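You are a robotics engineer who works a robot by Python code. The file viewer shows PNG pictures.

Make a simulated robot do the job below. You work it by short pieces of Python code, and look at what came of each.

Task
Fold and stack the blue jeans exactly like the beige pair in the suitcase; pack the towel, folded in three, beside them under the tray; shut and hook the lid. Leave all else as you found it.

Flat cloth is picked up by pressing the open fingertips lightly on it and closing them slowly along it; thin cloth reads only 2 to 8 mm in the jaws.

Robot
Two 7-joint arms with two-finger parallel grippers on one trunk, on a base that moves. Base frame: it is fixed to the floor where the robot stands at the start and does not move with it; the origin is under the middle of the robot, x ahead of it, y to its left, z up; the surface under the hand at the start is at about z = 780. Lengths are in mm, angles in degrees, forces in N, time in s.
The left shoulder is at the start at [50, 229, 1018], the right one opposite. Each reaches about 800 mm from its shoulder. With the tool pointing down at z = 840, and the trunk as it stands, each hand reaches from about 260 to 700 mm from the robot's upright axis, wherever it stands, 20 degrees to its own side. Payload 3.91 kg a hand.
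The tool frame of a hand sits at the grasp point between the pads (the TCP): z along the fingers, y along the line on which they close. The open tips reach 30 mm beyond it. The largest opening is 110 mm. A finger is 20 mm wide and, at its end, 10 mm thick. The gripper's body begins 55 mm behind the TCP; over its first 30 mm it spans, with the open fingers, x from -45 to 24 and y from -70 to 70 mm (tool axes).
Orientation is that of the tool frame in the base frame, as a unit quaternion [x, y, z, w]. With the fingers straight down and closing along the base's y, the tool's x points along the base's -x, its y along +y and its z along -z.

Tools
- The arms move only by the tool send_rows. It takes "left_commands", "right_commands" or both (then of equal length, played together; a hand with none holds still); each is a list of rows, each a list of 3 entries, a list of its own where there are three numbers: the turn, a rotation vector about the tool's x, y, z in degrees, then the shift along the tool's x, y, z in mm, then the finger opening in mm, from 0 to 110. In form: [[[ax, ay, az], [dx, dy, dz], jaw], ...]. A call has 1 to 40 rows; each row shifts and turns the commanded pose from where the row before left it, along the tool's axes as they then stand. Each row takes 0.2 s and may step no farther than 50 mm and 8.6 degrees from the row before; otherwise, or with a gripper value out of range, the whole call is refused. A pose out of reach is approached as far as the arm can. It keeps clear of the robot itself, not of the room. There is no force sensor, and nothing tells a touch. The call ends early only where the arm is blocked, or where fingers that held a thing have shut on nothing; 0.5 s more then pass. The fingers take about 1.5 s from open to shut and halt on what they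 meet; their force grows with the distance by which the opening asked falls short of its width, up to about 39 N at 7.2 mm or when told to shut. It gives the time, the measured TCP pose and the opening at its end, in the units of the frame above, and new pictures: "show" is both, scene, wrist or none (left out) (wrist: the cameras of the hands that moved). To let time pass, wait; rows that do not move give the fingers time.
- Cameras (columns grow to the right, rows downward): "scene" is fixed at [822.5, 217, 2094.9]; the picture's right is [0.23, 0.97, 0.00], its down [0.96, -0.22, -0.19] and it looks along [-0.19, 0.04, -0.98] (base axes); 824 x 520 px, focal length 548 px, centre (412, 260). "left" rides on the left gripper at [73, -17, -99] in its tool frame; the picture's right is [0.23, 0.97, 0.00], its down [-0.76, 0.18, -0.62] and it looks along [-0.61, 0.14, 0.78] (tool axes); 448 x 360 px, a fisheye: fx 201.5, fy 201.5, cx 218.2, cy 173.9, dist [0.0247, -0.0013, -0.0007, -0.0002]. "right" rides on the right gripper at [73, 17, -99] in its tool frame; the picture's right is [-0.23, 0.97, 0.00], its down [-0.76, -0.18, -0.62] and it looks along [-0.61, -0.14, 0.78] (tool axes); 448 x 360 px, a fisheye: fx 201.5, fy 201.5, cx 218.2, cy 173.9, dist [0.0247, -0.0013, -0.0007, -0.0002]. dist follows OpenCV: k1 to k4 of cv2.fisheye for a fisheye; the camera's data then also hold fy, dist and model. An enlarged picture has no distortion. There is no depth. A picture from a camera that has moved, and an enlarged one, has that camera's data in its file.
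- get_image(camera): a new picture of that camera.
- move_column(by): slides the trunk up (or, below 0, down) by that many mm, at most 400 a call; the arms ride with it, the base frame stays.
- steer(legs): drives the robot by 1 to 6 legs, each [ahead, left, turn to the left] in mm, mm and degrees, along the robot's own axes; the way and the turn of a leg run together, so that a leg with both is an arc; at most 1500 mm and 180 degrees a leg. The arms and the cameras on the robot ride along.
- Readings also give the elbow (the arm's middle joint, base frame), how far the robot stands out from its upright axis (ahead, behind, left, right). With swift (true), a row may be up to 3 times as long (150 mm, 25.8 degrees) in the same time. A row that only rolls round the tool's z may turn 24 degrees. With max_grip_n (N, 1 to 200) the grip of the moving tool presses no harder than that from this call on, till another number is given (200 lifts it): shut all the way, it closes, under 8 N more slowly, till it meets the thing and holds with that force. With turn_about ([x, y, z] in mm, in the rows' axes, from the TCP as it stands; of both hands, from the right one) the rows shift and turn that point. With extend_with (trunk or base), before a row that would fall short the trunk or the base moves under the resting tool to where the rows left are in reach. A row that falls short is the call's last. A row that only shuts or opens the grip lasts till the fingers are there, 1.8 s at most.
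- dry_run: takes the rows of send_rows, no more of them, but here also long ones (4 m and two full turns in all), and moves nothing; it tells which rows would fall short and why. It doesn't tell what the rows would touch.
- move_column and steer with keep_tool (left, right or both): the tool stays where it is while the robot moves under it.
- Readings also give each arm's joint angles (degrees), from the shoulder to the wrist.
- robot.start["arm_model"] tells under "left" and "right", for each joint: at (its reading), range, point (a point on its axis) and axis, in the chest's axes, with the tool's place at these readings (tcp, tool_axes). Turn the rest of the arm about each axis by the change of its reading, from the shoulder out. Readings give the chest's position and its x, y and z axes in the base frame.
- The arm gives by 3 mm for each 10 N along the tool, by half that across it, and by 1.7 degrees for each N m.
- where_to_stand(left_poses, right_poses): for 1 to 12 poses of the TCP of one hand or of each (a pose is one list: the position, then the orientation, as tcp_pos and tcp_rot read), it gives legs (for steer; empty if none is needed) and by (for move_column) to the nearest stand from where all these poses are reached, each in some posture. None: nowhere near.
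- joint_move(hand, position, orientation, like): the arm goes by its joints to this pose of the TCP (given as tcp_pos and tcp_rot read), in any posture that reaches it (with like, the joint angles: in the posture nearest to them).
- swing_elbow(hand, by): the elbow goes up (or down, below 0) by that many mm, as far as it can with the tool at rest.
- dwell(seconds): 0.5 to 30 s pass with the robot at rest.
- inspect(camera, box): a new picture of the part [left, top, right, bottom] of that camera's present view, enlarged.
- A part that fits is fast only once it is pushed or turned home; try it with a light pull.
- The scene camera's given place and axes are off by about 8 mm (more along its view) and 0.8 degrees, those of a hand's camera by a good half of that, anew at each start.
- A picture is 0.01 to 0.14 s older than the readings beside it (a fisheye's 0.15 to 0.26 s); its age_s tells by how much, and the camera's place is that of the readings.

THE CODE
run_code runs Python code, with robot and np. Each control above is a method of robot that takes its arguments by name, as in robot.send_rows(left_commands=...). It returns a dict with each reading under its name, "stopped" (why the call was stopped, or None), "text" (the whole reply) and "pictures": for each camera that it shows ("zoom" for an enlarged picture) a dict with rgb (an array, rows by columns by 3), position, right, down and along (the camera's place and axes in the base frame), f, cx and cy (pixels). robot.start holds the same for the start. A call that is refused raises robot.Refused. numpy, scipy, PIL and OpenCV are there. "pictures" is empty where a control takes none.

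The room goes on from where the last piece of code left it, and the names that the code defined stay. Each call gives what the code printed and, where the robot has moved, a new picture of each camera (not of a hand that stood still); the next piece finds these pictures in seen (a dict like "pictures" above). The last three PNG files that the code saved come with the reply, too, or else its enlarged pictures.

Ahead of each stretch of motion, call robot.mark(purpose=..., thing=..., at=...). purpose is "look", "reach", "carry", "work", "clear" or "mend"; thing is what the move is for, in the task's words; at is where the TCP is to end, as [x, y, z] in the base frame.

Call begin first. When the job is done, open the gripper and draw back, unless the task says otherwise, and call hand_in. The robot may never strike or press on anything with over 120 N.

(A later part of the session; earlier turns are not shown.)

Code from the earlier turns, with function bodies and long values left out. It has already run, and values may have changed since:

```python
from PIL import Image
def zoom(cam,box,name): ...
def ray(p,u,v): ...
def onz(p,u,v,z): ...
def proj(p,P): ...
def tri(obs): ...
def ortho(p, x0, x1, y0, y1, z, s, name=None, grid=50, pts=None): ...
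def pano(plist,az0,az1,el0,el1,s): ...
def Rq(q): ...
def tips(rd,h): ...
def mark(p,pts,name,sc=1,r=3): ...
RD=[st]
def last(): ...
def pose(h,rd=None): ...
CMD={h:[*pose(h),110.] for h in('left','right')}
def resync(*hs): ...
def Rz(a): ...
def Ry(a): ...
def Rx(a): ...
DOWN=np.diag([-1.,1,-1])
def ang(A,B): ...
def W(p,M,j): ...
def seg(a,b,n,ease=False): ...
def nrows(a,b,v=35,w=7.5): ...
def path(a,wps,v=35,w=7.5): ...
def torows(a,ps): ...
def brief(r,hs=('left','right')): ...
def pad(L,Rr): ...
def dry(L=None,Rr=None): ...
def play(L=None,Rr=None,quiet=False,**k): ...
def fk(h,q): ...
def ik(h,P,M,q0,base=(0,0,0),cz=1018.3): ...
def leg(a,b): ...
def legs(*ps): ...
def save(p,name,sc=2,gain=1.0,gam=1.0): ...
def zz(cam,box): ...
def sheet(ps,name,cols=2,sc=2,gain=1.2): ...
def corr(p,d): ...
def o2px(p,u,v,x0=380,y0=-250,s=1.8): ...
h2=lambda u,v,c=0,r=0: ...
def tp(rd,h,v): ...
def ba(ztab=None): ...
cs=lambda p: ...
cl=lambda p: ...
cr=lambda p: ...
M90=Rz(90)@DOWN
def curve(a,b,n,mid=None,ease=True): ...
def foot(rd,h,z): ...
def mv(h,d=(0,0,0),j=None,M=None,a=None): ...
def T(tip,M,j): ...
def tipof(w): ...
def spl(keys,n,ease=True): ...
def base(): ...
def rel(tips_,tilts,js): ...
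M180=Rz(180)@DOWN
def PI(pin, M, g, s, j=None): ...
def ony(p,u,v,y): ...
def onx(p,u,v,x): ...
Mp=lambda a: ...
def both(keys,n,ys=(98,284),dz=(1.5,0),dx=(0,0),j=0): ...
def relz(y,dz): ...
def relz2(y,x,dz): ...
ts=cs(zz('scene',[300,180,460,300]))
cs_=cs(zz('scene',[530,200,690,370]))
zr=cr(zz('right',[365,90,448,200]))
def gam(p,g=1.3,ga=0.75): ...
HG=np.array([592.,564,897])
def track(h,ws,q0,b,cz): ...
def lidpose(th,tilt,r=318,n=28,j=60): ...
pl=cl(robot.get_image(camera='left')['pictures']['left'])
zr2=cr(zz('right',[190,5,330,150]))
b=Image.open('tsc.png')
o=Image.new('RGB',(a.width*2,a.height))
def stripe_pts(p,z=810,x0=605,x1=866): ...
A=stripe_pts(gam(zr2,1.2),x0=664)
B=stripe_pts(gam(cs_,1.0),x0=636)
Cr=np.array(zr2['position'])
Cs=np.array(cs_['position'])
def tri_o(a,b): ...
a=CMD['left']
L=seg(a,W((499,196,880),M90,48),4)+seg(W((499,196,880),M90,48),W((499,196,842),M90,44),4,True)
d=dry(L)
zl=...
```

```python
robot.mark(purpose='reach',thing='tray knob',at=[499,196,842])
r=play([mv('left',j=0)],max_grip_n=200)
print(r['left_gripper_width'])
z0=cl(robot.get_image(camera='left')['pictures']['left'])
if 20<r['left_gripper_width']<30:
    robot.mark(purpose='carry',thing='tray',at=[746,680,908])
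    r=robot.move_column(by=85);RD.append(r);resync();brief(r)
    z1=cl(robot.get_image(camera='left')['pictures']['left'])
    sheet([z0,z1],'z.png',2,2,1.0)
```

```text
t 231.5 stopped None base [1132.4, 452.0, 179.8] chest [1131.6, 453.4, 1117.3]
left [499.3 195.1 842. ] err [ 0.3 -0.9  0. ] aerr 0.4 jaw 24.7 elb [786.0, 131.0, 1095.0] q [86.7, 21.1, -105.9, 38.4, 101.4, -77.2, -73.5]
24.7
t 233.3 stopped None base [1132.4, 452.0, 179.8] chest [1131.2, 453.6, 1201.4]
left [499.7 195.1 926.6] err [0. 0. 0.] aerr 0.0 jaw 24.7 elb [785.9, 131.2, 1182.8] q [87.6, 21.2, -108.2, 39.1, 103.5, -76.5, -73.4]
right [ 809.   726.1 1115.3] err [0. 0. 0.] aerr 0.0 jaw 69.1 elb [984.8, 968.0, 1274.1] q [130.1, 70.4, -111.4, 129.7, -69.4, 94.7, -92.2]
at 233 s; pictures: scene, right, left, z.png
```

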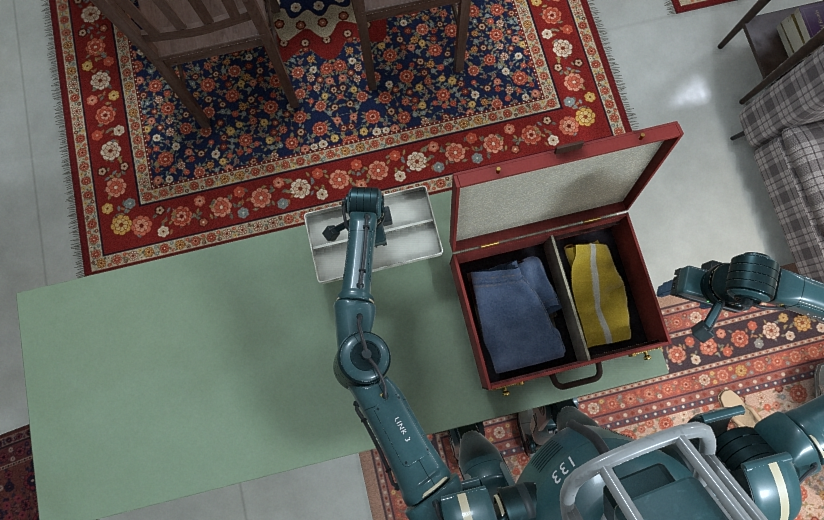

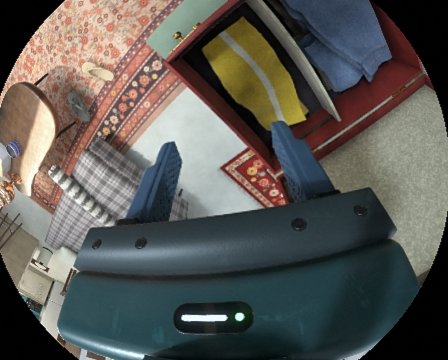

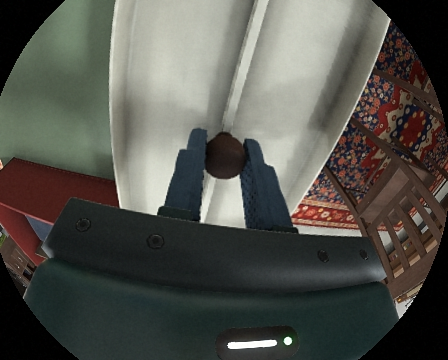

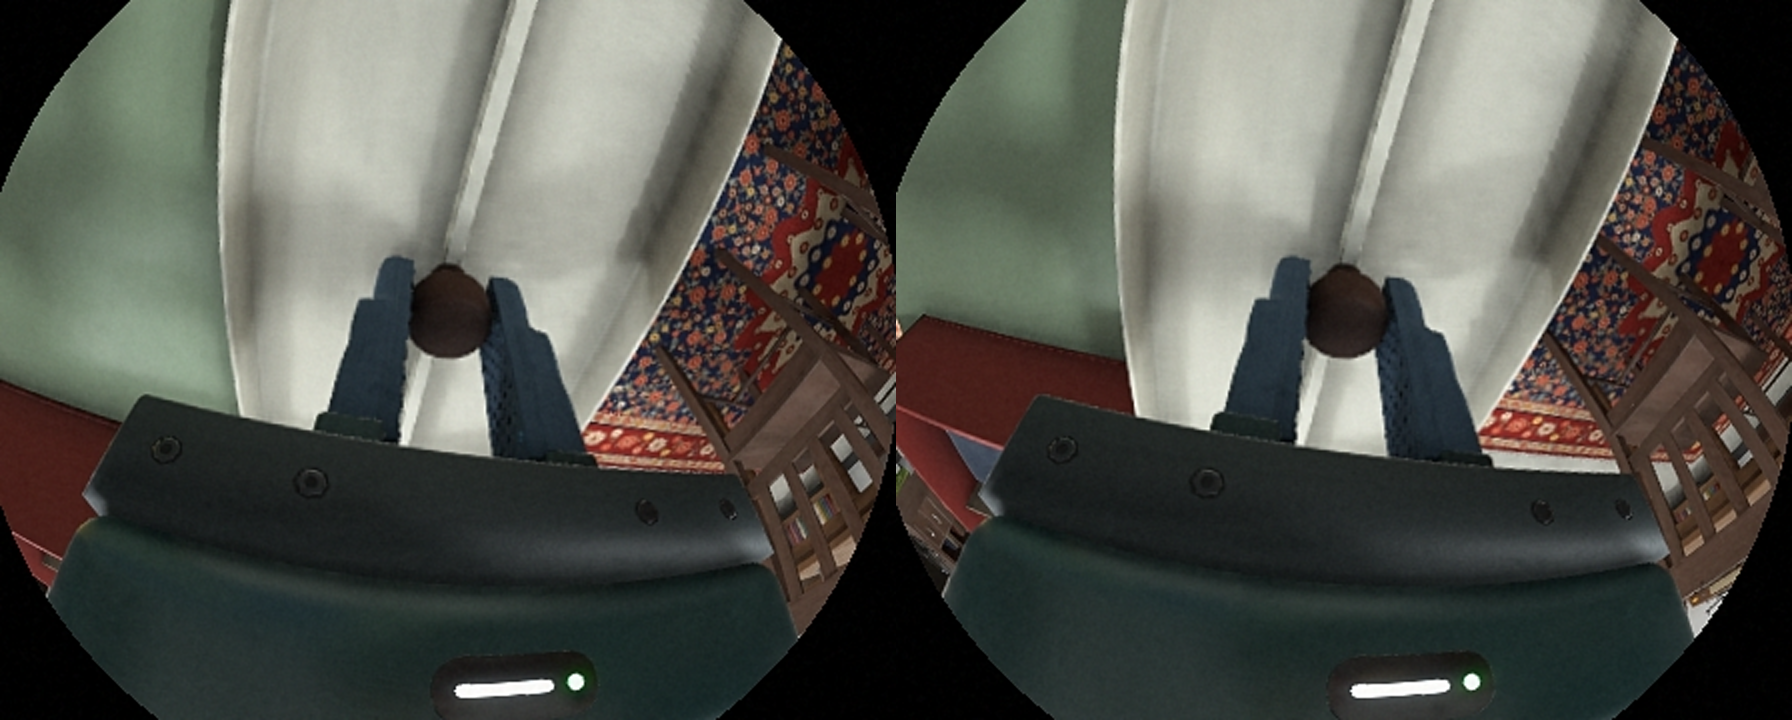

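```python
a=CMD['left']
keys=[[499.7,195.1,926.6,90],[590,196,970,100],[690,225,988,135],[748,310,990,170],[752,420,988,180],[750,530,985,180]]
K=spl(keys,24)
L=[W(k[:3],Rz(k[3])@DOWN,0) for k in K]
# clearance of tray outline to lid and case
def tray_pts(w):
    t=np.linspace(-1,1,30);e=np.r_[np.c_[t*145,0*t+83],np.c_[t*145,0*t-83],np.c_[0*t+145,t*83],np.c_[0*t-145,t*83]]
    P=np.r_[np.c_[e,np.full(len(e),56)],np.c_[e,np.full(len(e),31)]]
    return w[0]+P@w[1].T
def dbox(P,lo,hi): return np.linalg.norm(np.maximum(0,np.maximum(np.array(lo)-P,P-np.array(hi))),axis=1).min()
def lidloc(P,th=100):
    u=np.array([np.cos(np.radians(th)),0,np.sin(np.radians(th))]);v=np.array([-u[2],0,u[0]]);Q=P-HG
    return np.c_[Q@u,Q[:,1],Q@v]
print([(int(dbox(tray_pts(w),(590,358,780),(935,771,897))),int(dbox(lidloc(tray_pts(w)),(0,-207,0),(330,207,32)))) for w in L])
rows=torows(a,L);print(max(np.linalg.norm(r_[0]) for r_ in rows),max(np.linalg.norm(r_[1]) for r_ in rows))
d=dry(L)
```

```text
[(17, 16), (16, 15), (14, 14), (12, 13), (13, 12), (17, 13), (23, 14), (28, 15), (32, 18), (34, 21), (35, 23), (36, 23), (36, 24), (36, 22), (36, 20), (36, 19), (35, 20), (35, 20), (34, 20), (33, 20), (33, 20), (32, 19), (32, 18), (32, 18)]
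10.6816 29.214560291060344
every row is in reach
at 233 s; pictures: scene
```

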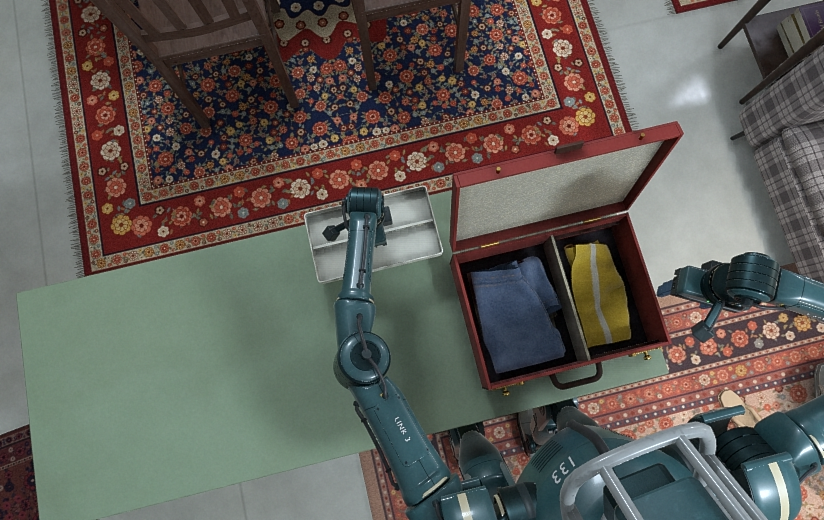

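```python
keys=[[499.7,195.1,926.6,90],[575,184,972,104],[665,200,990,127],[735,255,992,151],[764,345,990,173],[764,440,988,180],[758,530,985,180]]
K=spl(keys,26)
L=[W(k[:3],Rz(k[3])@DOWN,0) for k in K]
print([(int(dbox(tray_pts(w),(590,358,780),(935,771,897))),int(dbox(lidloc(tray_pts(w)),(0,-207,0),(330,207,32)))) for w in L])
rows=torows(a,L);mr=max(np.linalg.norm(r_[0]) for r_ in rows);print(mr,max(np.linalg.norm(r_[1]) for r_ in rows))
d=dry(L)
if mr<8.5 and 'every row is in reach' in d['text']:
    robot.mark(purpose='carry',thing='tray',at=[746,680,908])
    r=play(L)
```

```text
[(19, 17), (19, 18), (18, 18), (18, 18), (21, 19), (24, 20), (28, 20), (32, 22), (36, 26), (37, 30), (38, 32), (38, 34), (39, 35), (38, 34), (38, 34), (37, 33), (36, 32), (36, 31), (35, 31), (35, 32), (34, 32), (34, 31), (33, 30), (32, 28), (32, 27), (32, 26)]
7.1785 28.34679361056555
every row is in reach
t 239.0 stopped None base [1132.4, 452.0, 179.8] chest [1131.7, 453.3, 1202.4]
left [757.6 529.9 986.4] err [-0.4 -0.1  1.4] aerr 0.1 jaw 24.7 elb [775.0, 239.9, 1253.9] q [100.5, 0.8, -105.3, 93.9, 99.8, -74.4, 90.5]
at 239 s; pictures: scene, left
```

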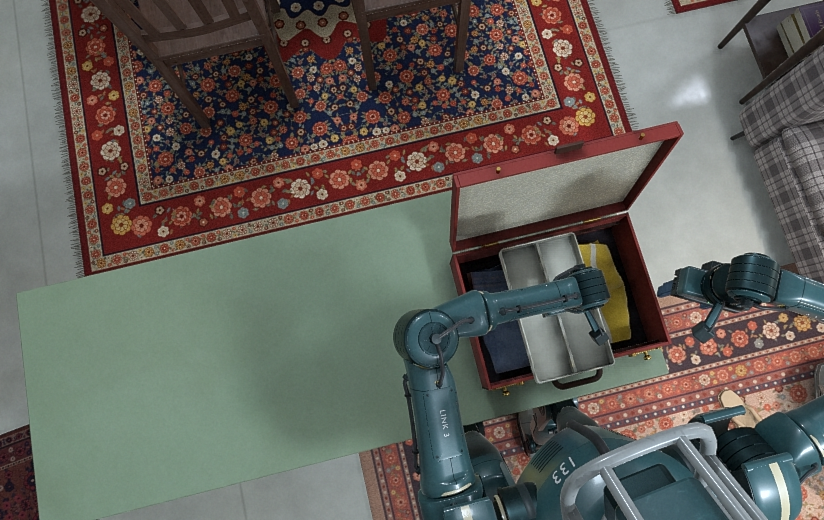

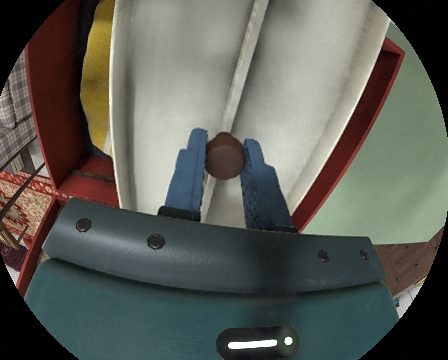

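```python
robot.mark(purpose='carry',thing='tray',at=[746,680,908])
r=robot.steer(legs=legs((1268,600,180)),keep_tool='left');RD.append(r);resync();brief(r);print(r['text'][-300:])
t1=cs(zz('scene',[485,220,665,395]))
zt=CMD['left'][0][2]-31
ortho(gam(t1,1.0,0.9),590,930,420,790,zt,3,'t1.png',grid=20)
```

```text
t 243.9 stopped None base [1267.9, 599.8, -180.0] chest [1266.6, 601.0, 1202.0]
left [757.6 529.3 985.7] err [0. 0. 0.] aerr 0.0 jaw 24.7 elb [921.9, 284.8, 1242.9] q [99.1, 19.7, -108.1, 82.5, 100.6, -76.1, 60.3]
right [ 944.1  872.6 1115.7] err [0. 0. 0.] aerr 0.0 jaw 69.1 elb [1118.1, 1115.9, 1275.0] q [130.0, 70.4, -111.4, 129.9, -69.4, 94.6, -92.1]
1]
right_elbow: [1118.1, 1115.9, 1275.0]
trunk travel left (down, up): [-422.0, 81.0]
robot x, y, heading: [1267.9, 599.8, -180.0]
stands out: [560.0, 300.0, 380.0, 580.0]
chest position: [1266.6, 601.0, 1202.0]
chest axes: [[-1.0, -0.0012, -0.0002], [0.0012, -1.0, -0.0001], [-0.0002, -0.0001, 1.0]]
at 244 s; pictures: scene, right, t1.png
```

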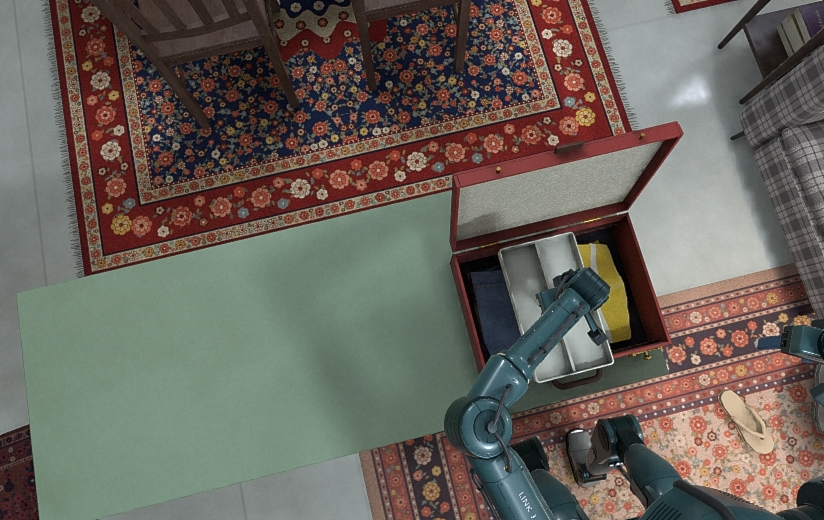

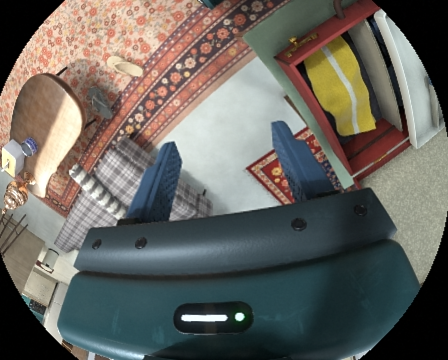

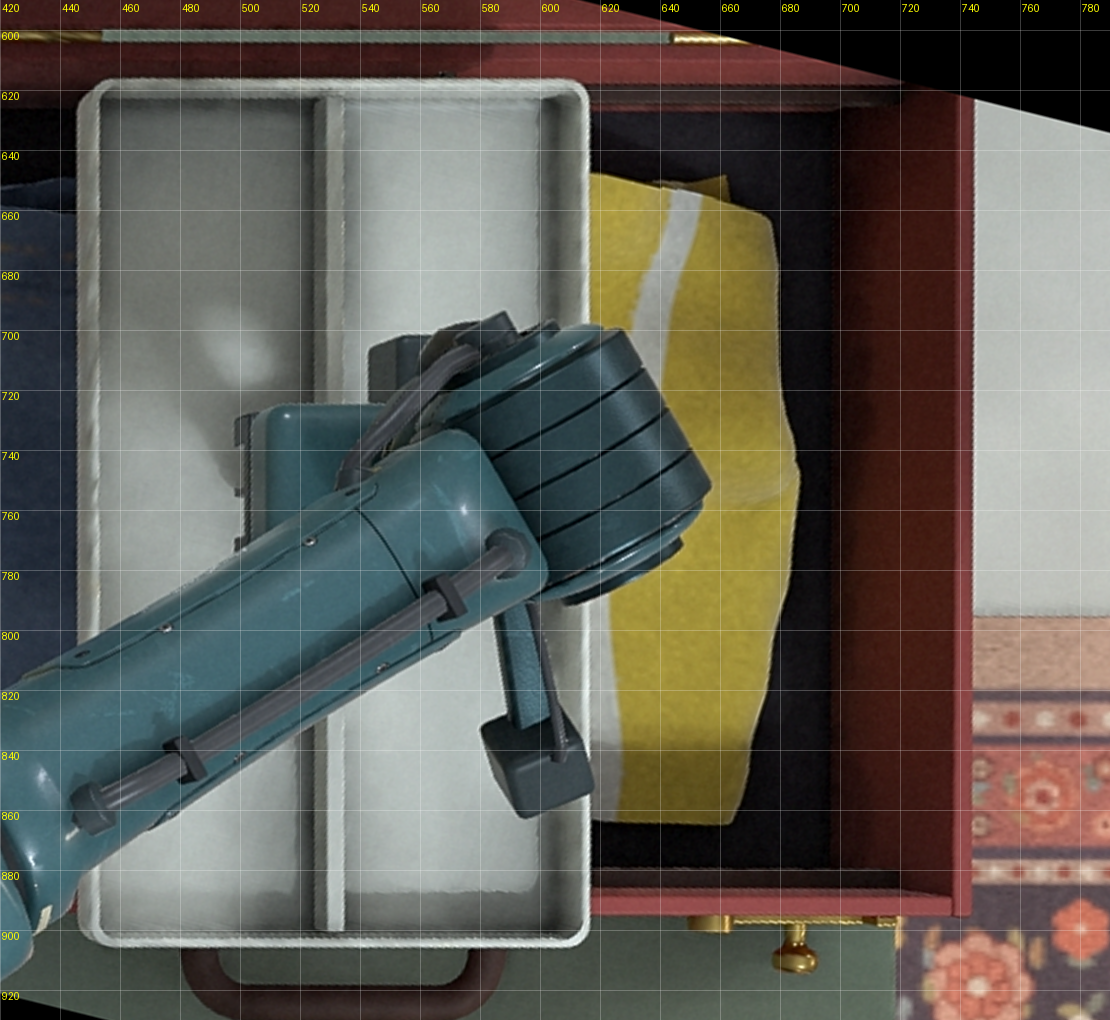

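```python
a=CMD['left']
Mt=Rz(179.88)@DOWN
b=W((743.6,675.6,961),Mt,0)
L=curve(a,b,9,mid=(3,0,6))
d=dry(L)
if 'every row is in reach' in d['text']:
    r=play(L)
def trayview(zt,tag='t'):
    f=cs(zz('scene',[535,205,645,275]));n=cs(zz('scene',[565,305,680,380]))
    A=ortho(gam(f,1.0,0.85),585,635,575,790,zt,6,None,grid=10);B=ortho(gam(n,1.0,0.85),860,910,575,790,zt,6,None,grid=10)
    o=Image.new('RGB',(A.width,A.height*2+10));o.paste(A,(0,0));o.paste(B,(0,A.height+10));o.save(tag+'.png');return f,n
f1,n1=trayview(pose('left')[0][2]-31)
zr=cr(zz('right',[275,10,420,175]));save(zr,'zr.png',2,1.2)
```

```text
every row is in reach
t 246.2 stopped None base [1268.0, 599.8, -180.0] chest [1266.7, 601.1, 1202.5]
left [744.7 676.3 961.2] err [1.1 0.7 0.2] aerr 0.3 jaw 24.7 elb [913.0, 433.1, 1208.0] q [92.0, -7.8, -105.9, 53.0, 101.4, -78.2, 58.9]
at 246 s; pictures: scene, left, t.png, zr.png
```

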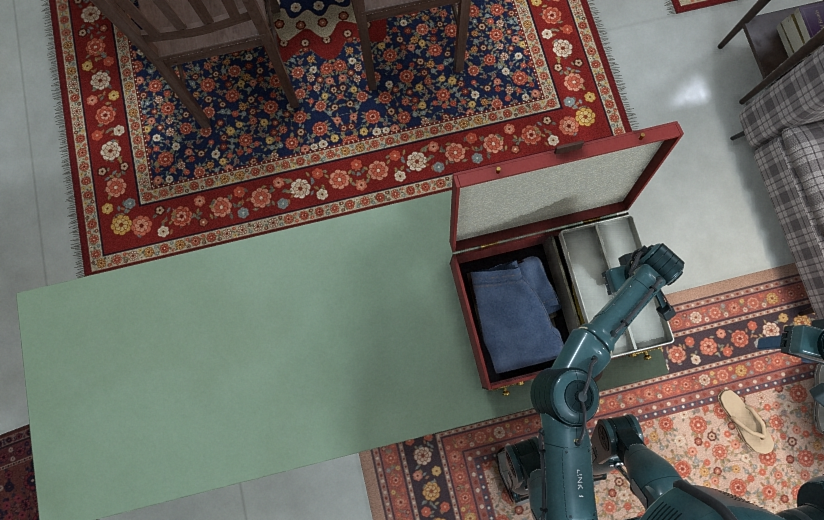

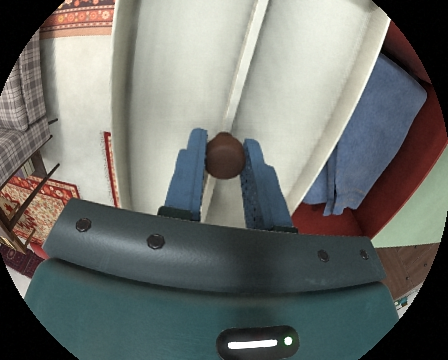

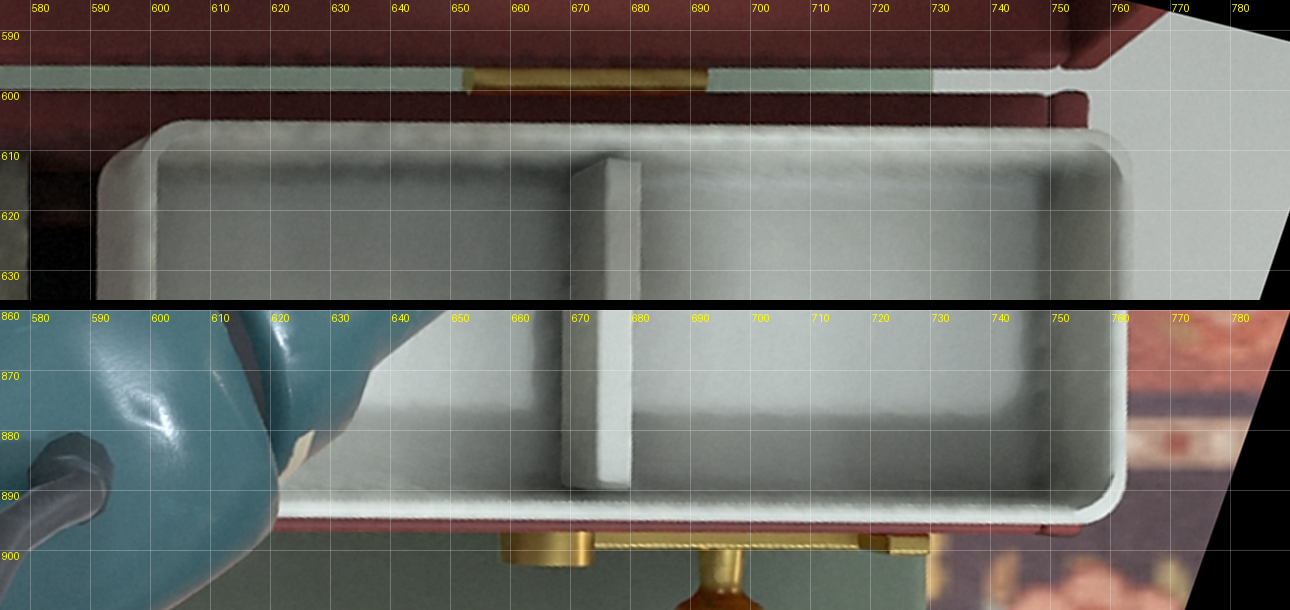

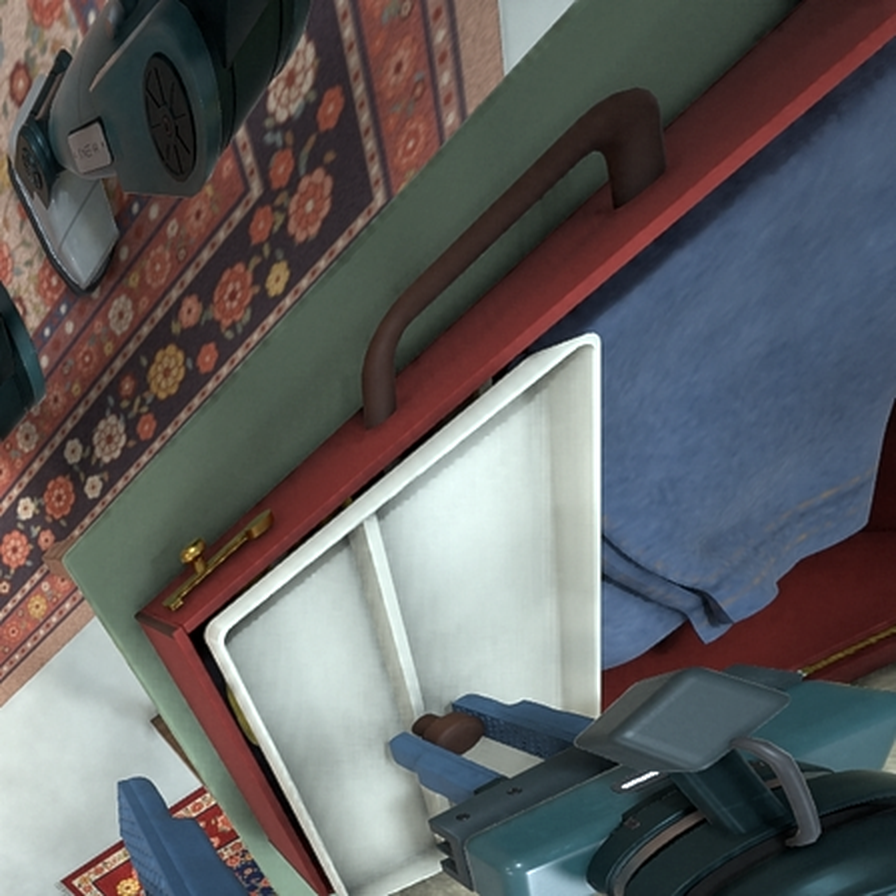

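```python
zr=cr(zz('right',[285,55,365,135]));save(zr,'zr.png',2,1.2)
A=ortho(gam(zr,1.0,0.85),820,915,680,790,930,6,None,grid=10);B=ortho(gam(zr,1.2,0.75),820,915,680,790,897,6,None,grid=10)
o=Image.new('RGB',(A.width*2+10,A.height));o.paste(A,(0,0));o.paste(B,(A.width+10,0));o.save('t.png');print(zr['position'])
```

```text
[1000.00333933  823.00722293 1217.62329589]
at 246 s; pictures: zr.png, t.png
```

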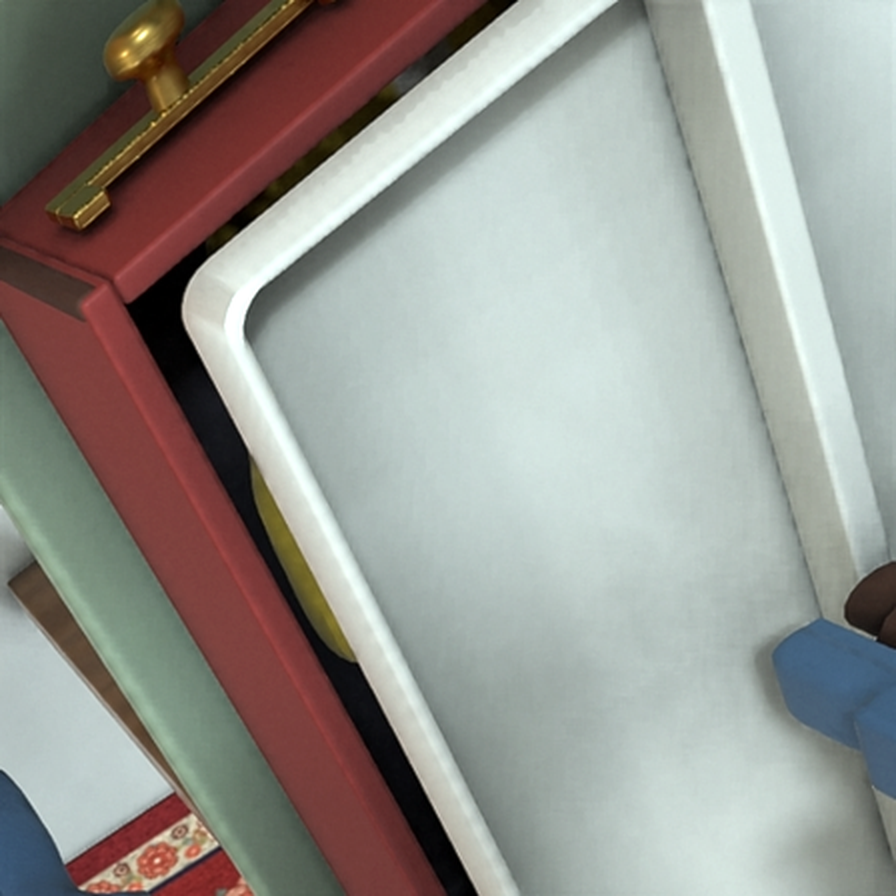

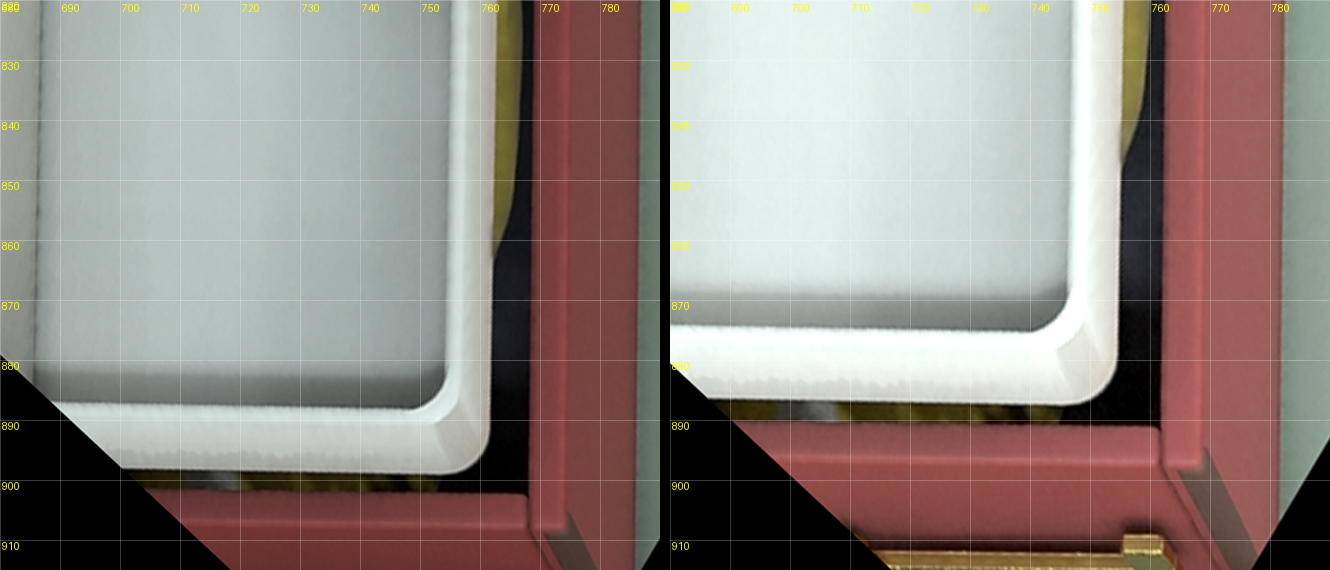

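```python
a=CMD['left'];P0=a[0].copy()
Mt=Rz(179.95)@DOWN
L=[W(P0+[-3,1.2,-1.5],Mt,0),W(P0+[-4.3,1.8,-3.5],Mt,0),W(P0+[-4.3,1.8,-6],Mt,0),W(P0+[-4.3,1.8,-12],Mt,0),W(P0+[-4.3,1.8,-19],Mt,0),W(P0+[-4.3,1.8,-24],Mt,0)]
r=play(L)
f1,n1=trayview(pose('left')[0][2]-25.2)
zr=cr(zz('right',[285,55,365,135]));save(zr,'zr.png',2,1.2)
```

```text
t 247.6 stopped None base [1268.0, 599.8, -180.0] chest [1266.7, 601.1, 1202.5]
left [739.7 678.  936.7] err [ 0.4  0.6 -0.3] aerr 0.3 jaw 24.7 elb [915.1, 441.0, 1191.0] q [88.9, -9.4, -106.5, 49.1, 100.0, -76.8, 57.1]
at 248 s; pictures: scene, left, t.png, zr.png
```

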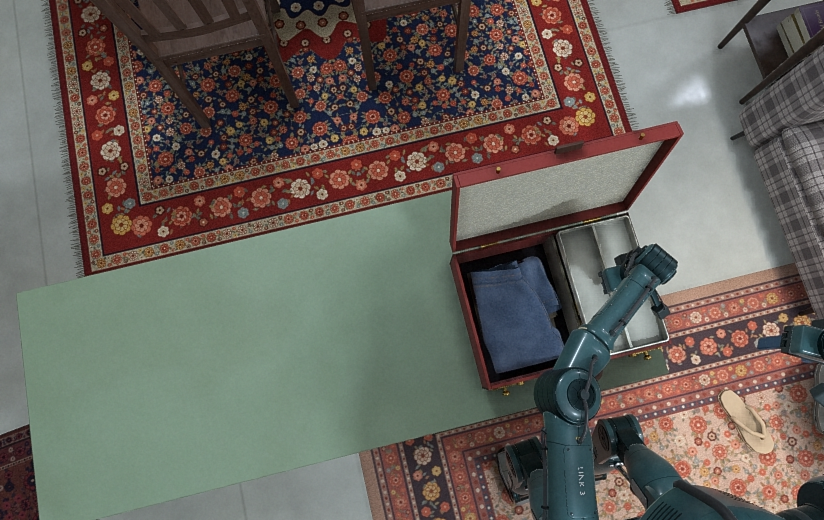

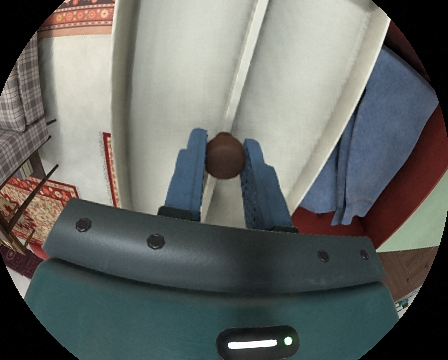

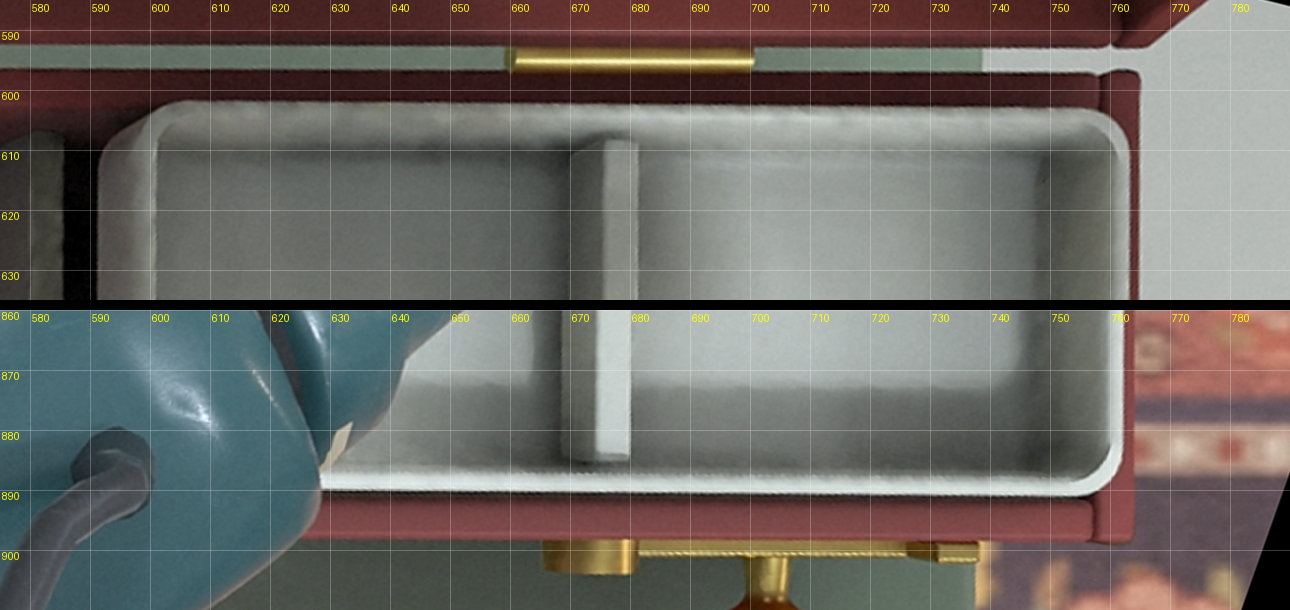

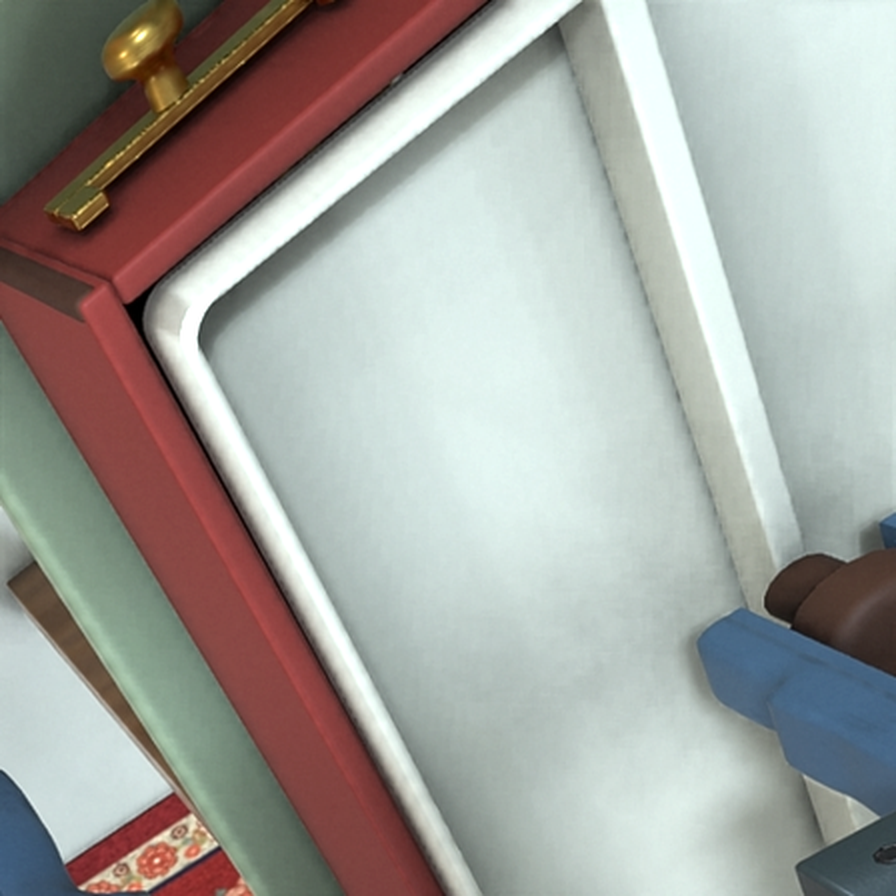

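```python
a=CMD['left'];P0=a[0].copy()
L=[W(P0+[0,0,dz],a[1],0) for dz in (-5,-11,-18,-24,-27.5,-30)]
r=play(L)
f1,n1=trayview(pose('left')[0][2]-25.2)
zr=cr(zz('right',[285,55,365,135]));save(zr,'zr.png',2,1.2)
```

```text
t 249.1 stopped None base [1268.0, 599.8, -180.0] chest [1267.0, 601.1, 1202.5]
left [739.4 677.8 908.2] err [0.1 0.4 1.2] aerr 0.5 jaw 24.7 elb [916.9, 446.0, 1173.0] q [85.5, -10.4, -107.4, 46.6, 98.1, -74.8, 56.2]
at 249 s; pictures: scene, left, t.png, zr.png
```

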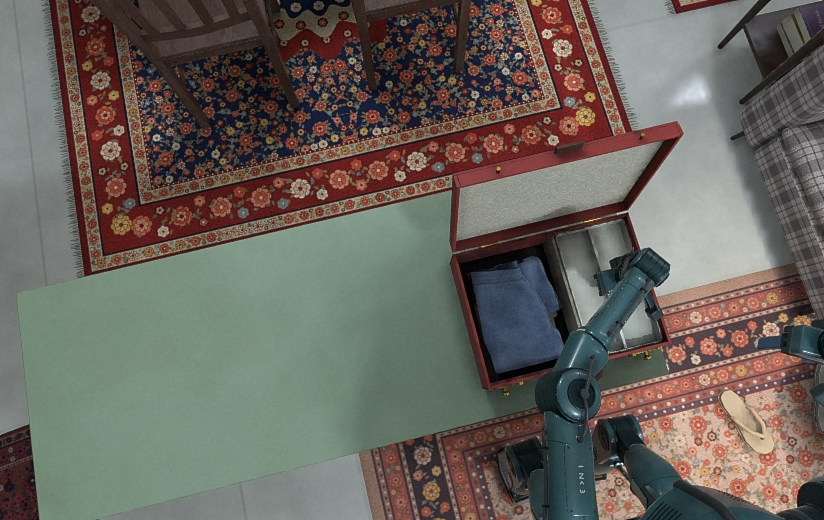

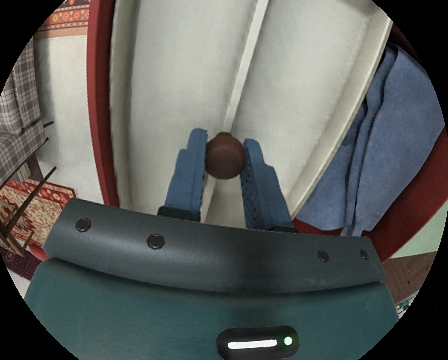

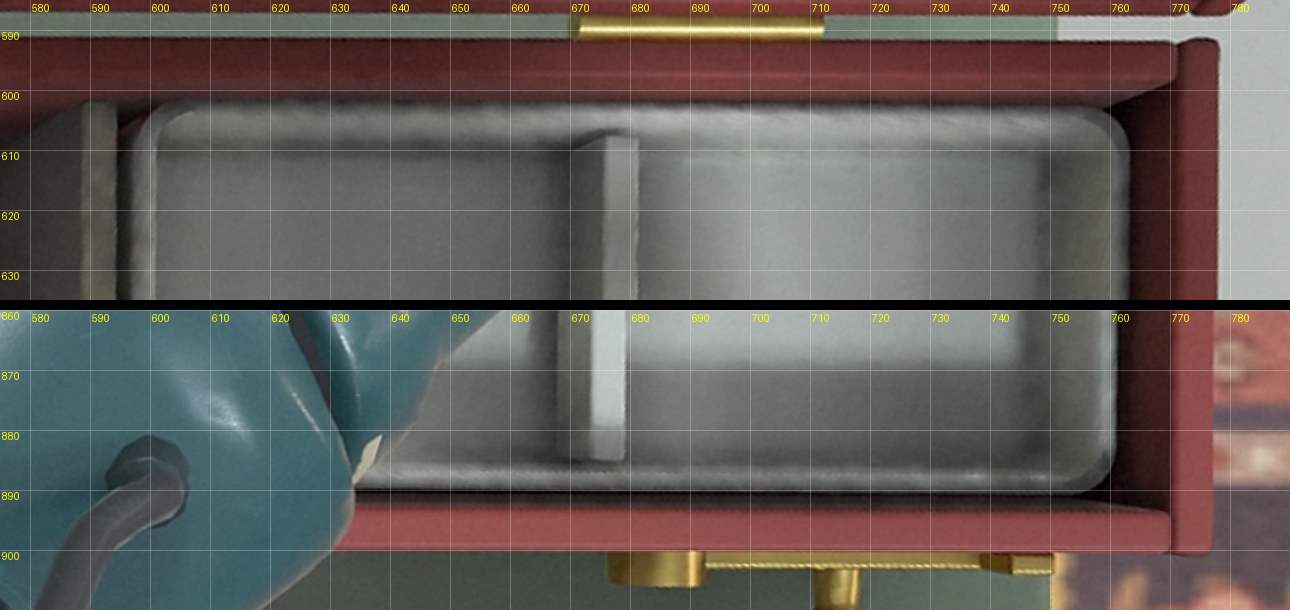

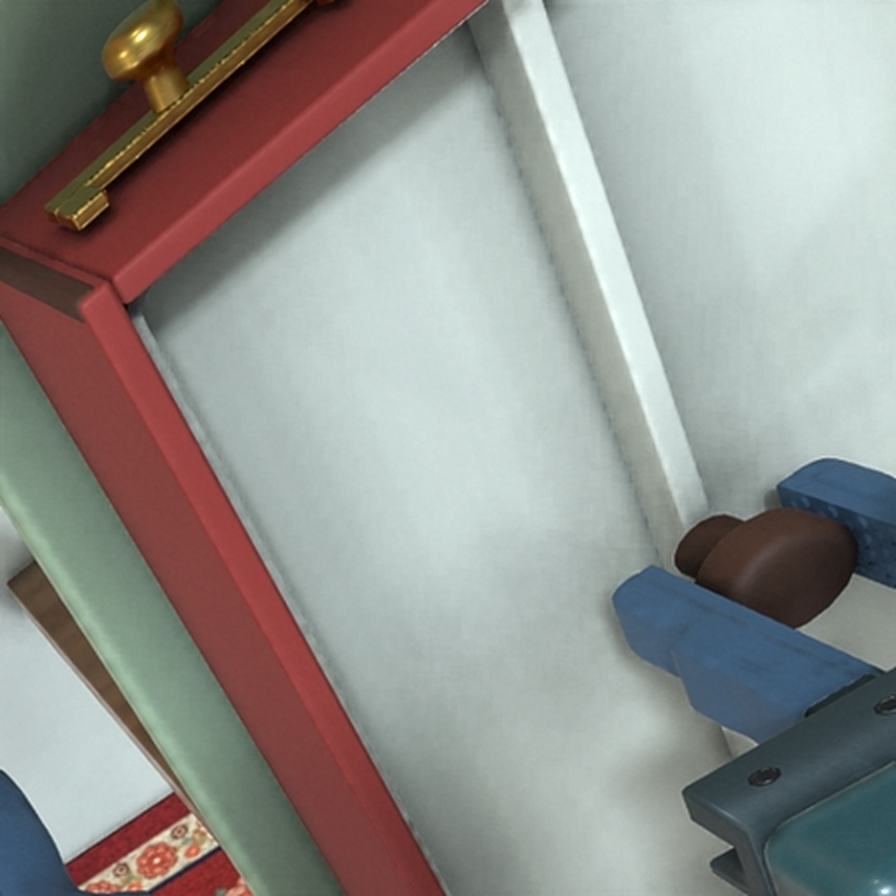

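```python
l1=cs(zz('scene',[535,125,605,170]));l2=cs(zz('scene',[440,150,520,200]));l3=cs(zz('scene',[620,110,700,160]))
save(l1,'l1.png',1.5,1.3,0.8);save(l2,'l2.png',1.5,1.2,0.9);save(l3,'l3.png',1.5,1.2,0.9)
```

```text
at 249 s; pictures: l1.png, l2.png, l3.png
```

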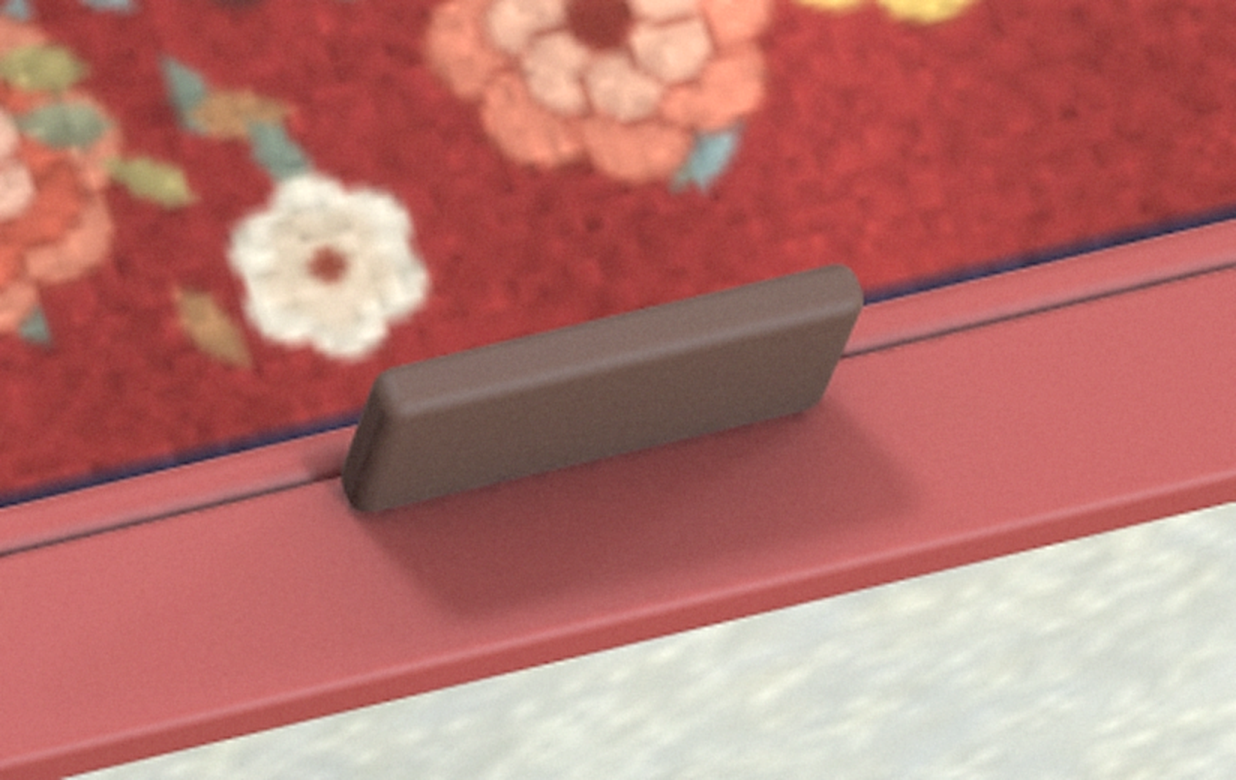

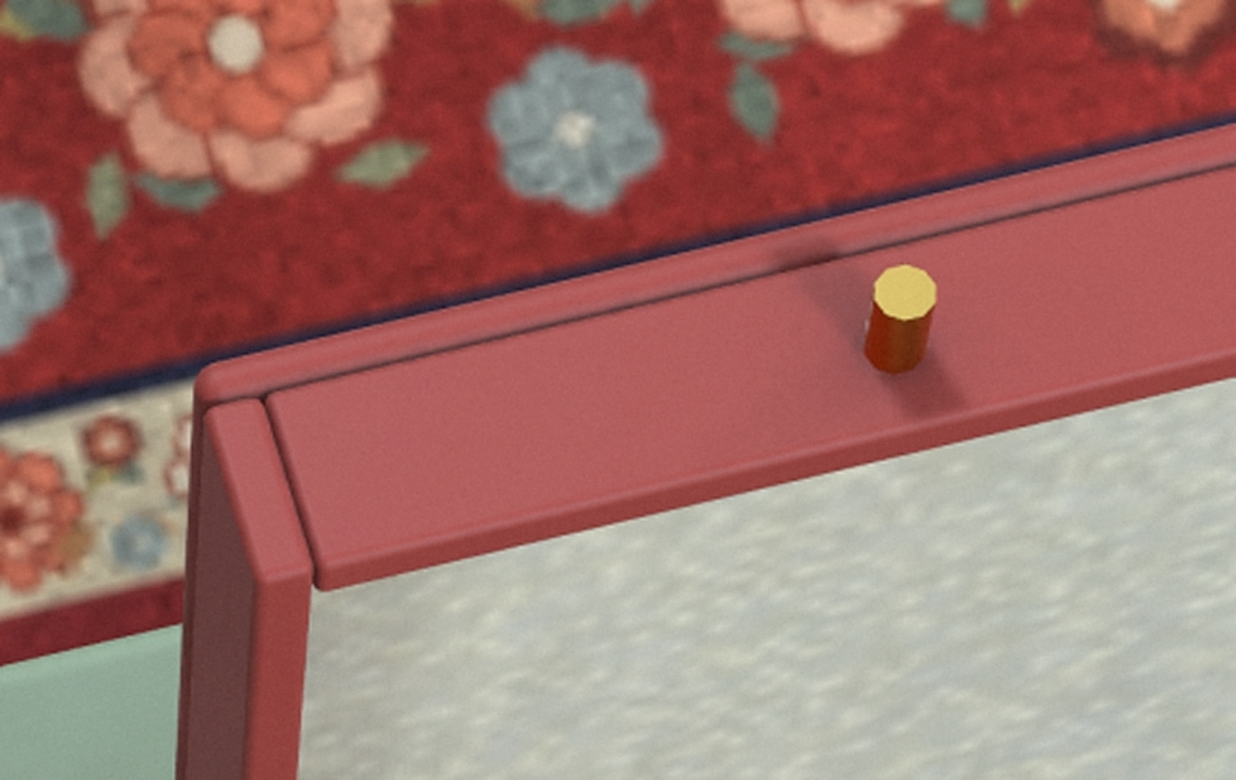

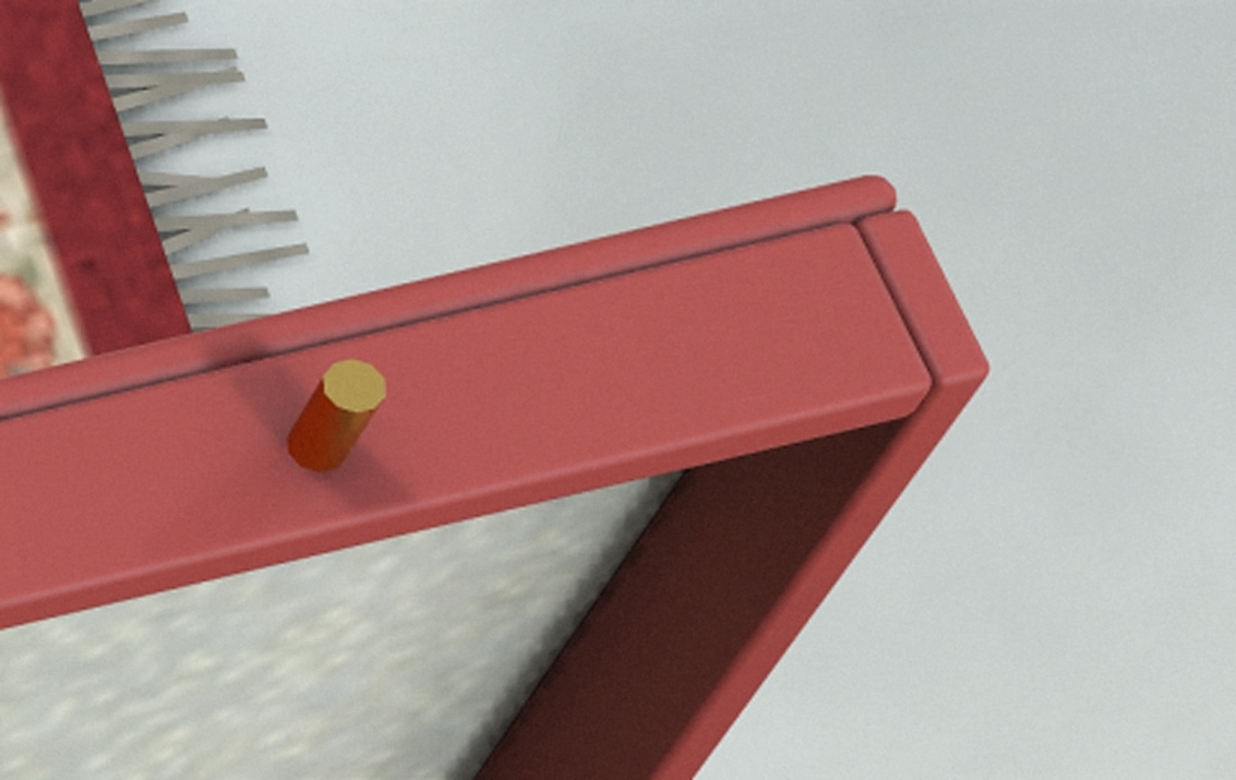

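```python
k15=lambda u,v:(u/1.5-.17,v/1.5-.17)
cA=ony(l2,*k15(259,581),358.5);cB=ony(l3,*k15(989,367),771.3)
print('rim corners by y',cA,cB)
# by radius from the hinge
def onr(p,u,v,rad,n=0):
    o,d=ray(p,u,v)
    ts=np.linspace(700,1300,6001);P=o+ts[:,None]*d
    rr=np.hypot(P[:,0]-HG[0],P[:,2]-HG[2]);i=np.nonzero(rr<np.hypot(rad,n))[0][0];return P[i]
cA2=onr(l2,*k15(259,581),307.6);cB2=onr(l3,*k15(989,367),307.6);print('by radius',cA2,cB2)
th=np.degrees(np.arctan2((cA2[2]+cB2[2])/2-HG[2],(cA2[0]+cB2[0])/2-HG[0]));print('angle',th)
u_=np.array([np.cos(np.radians(th)),0,np.sin(np.radians(th))]);v_=np.array([-u_[2],0,u_[0]])
def onpl(p,u,v,nrm,off):
    o,d=ray(p,u,v);t=(off-(o-HG)@nrm)/(d@nrm);P=o+t*d;return np.array([(P-HG)@u_,P[1],(P-HG)@v_]).round(1)
print('lid outer corner',onpl(l2,*k15(200,368),u_,307.6),onpl(l3,*k15(885,176),u_,307.6))
print('pin bases',onpl(l2,*k15(895,346),u_,307.6),onpl(l3,*k15(319,444),u_,307.6))
tb=[onpl(l1,*k15(362,514),u_,307.6),onpl(l1,*k15(818,408),u_,307.6),onpl(l1,*k15(343,478),u_,307.6)];print('tab base',tb)
n0=(tb[0][2]+tb[1][2])/2
print('tab top inner',onpl(l1,*k15(395,415),v_,n0),onpl(l1,*k15(862,303),v_,n0))
pb=onpl(l2,*k15(895,346),u_,307.6);print('pin top',onpl(l2,*k15(905,292),v_,pb[2]))
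pb=onpl(l3,*k15(319,444),u_,307.6);print('pin top',onpl(l3,*k15(354,386),v_,pb[2]))
```

```text
rim corners by y [ 538.95904154  358.5        1207.2423187 ] [ 538.13055704  771.3        1200.71088962]
by radius [ 536.5694615   359.73531404 1199.56121436] [ 537.82590411  771.90784931 1199.72738371]
angle 100.26380594357967
lid outer corner [307.6 360.5  28.6] [307.6 771.1  26.3]
pin bases [307.6 436.4  10.7] [307.6 696.2   9.7]
tab base [array([307.6, 542.7,  17.9]), array([307.6, 590.6,  17.6]), array([307.6, 542.2,  22.4])]
tab top inner [326.2 542.2  17.8] [326.3 590.5  17.8]
pin top [319.4 436.4  10.7]
pin top [319.1 696.2   9.7]
at 249 s; pictures: none, as the robot has not moved
```

```python
TH0=100.26
def uv(th):
    u=np.array([np.cos(np.radians(th)),0,np.sin(np.radians(th))]);return u,np.array([-u[2],0,u[0]])
def lidp(th,tilt,cu=322.3,cv=17.4,d=8,j=72,hg=None,back=0,y=566.0):
    u,v=uv(th);hg=HG if hg is None else hg
    c=hg+cu*u+cv*v;c[1]=y;M=Ry(tilt)@M180
    return T(c+M[:,2]*(d-back),M,j)
a=CMD['left']
up=W(a[0]+[0,0,45],a[1],50)
pre=lidp(TH0,55,back=40)
L=[W(a[0]+[0,0,1.5],a[1],46)]+seg(W(a[0]+[0,0,1.5],a[1],46),up,2)+curve(up,pre,12,mid=(25,0,15))
arc=[lidp(TH0*(1-t),55-10*t,j=0) for t in np.linspace(0,1,11)]
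rows=torows(a,L);print(max(np.linalg.norm(r_[0]) for r_ in rows),max(np.linalg.norm(r_[1]) for r_ in rows))
d=dry(L+arc)
b,cz=base()
e,m,jj,qs=track('left',L+arc,last()['left_joint angles'],b,cz);print(e,m,jj)
for q in qs[-12:]:print(q.round(0))
```

```text
5.697302570515278 37.165719312290996
every row is in reach
0.0 7.3 4
[ 116.    7. -107.   58.   73.  -59.   61.]
[ 111.    2. -107.   47.   74.  -55.   55.]
[ 117.   10. -108.   67.   71.  -61.   67.]
[ 121.   15. -107.   83.   70.  -66.   76.]
[ 124.   19. -107.   97.   69.  -70.   84.]
[ 126.   21. -107.  109.   69.  -74.   93.]
[ 126.   21. -107.  119.   67.  -78.  102.]
[ 124.   19. -108.  128.   65.  -81.  112.]
[ 120.   16. -111.  134.   60.  -84.  122.]
[ 114.   11. -115.  137.   54.  -88.  132.]
[ 107.    6. -122.  136.   46.  -90.  139.]
[  99.    2. -129.  132.   38.  -91.  143.]
at 249 s; pictures: scene
```

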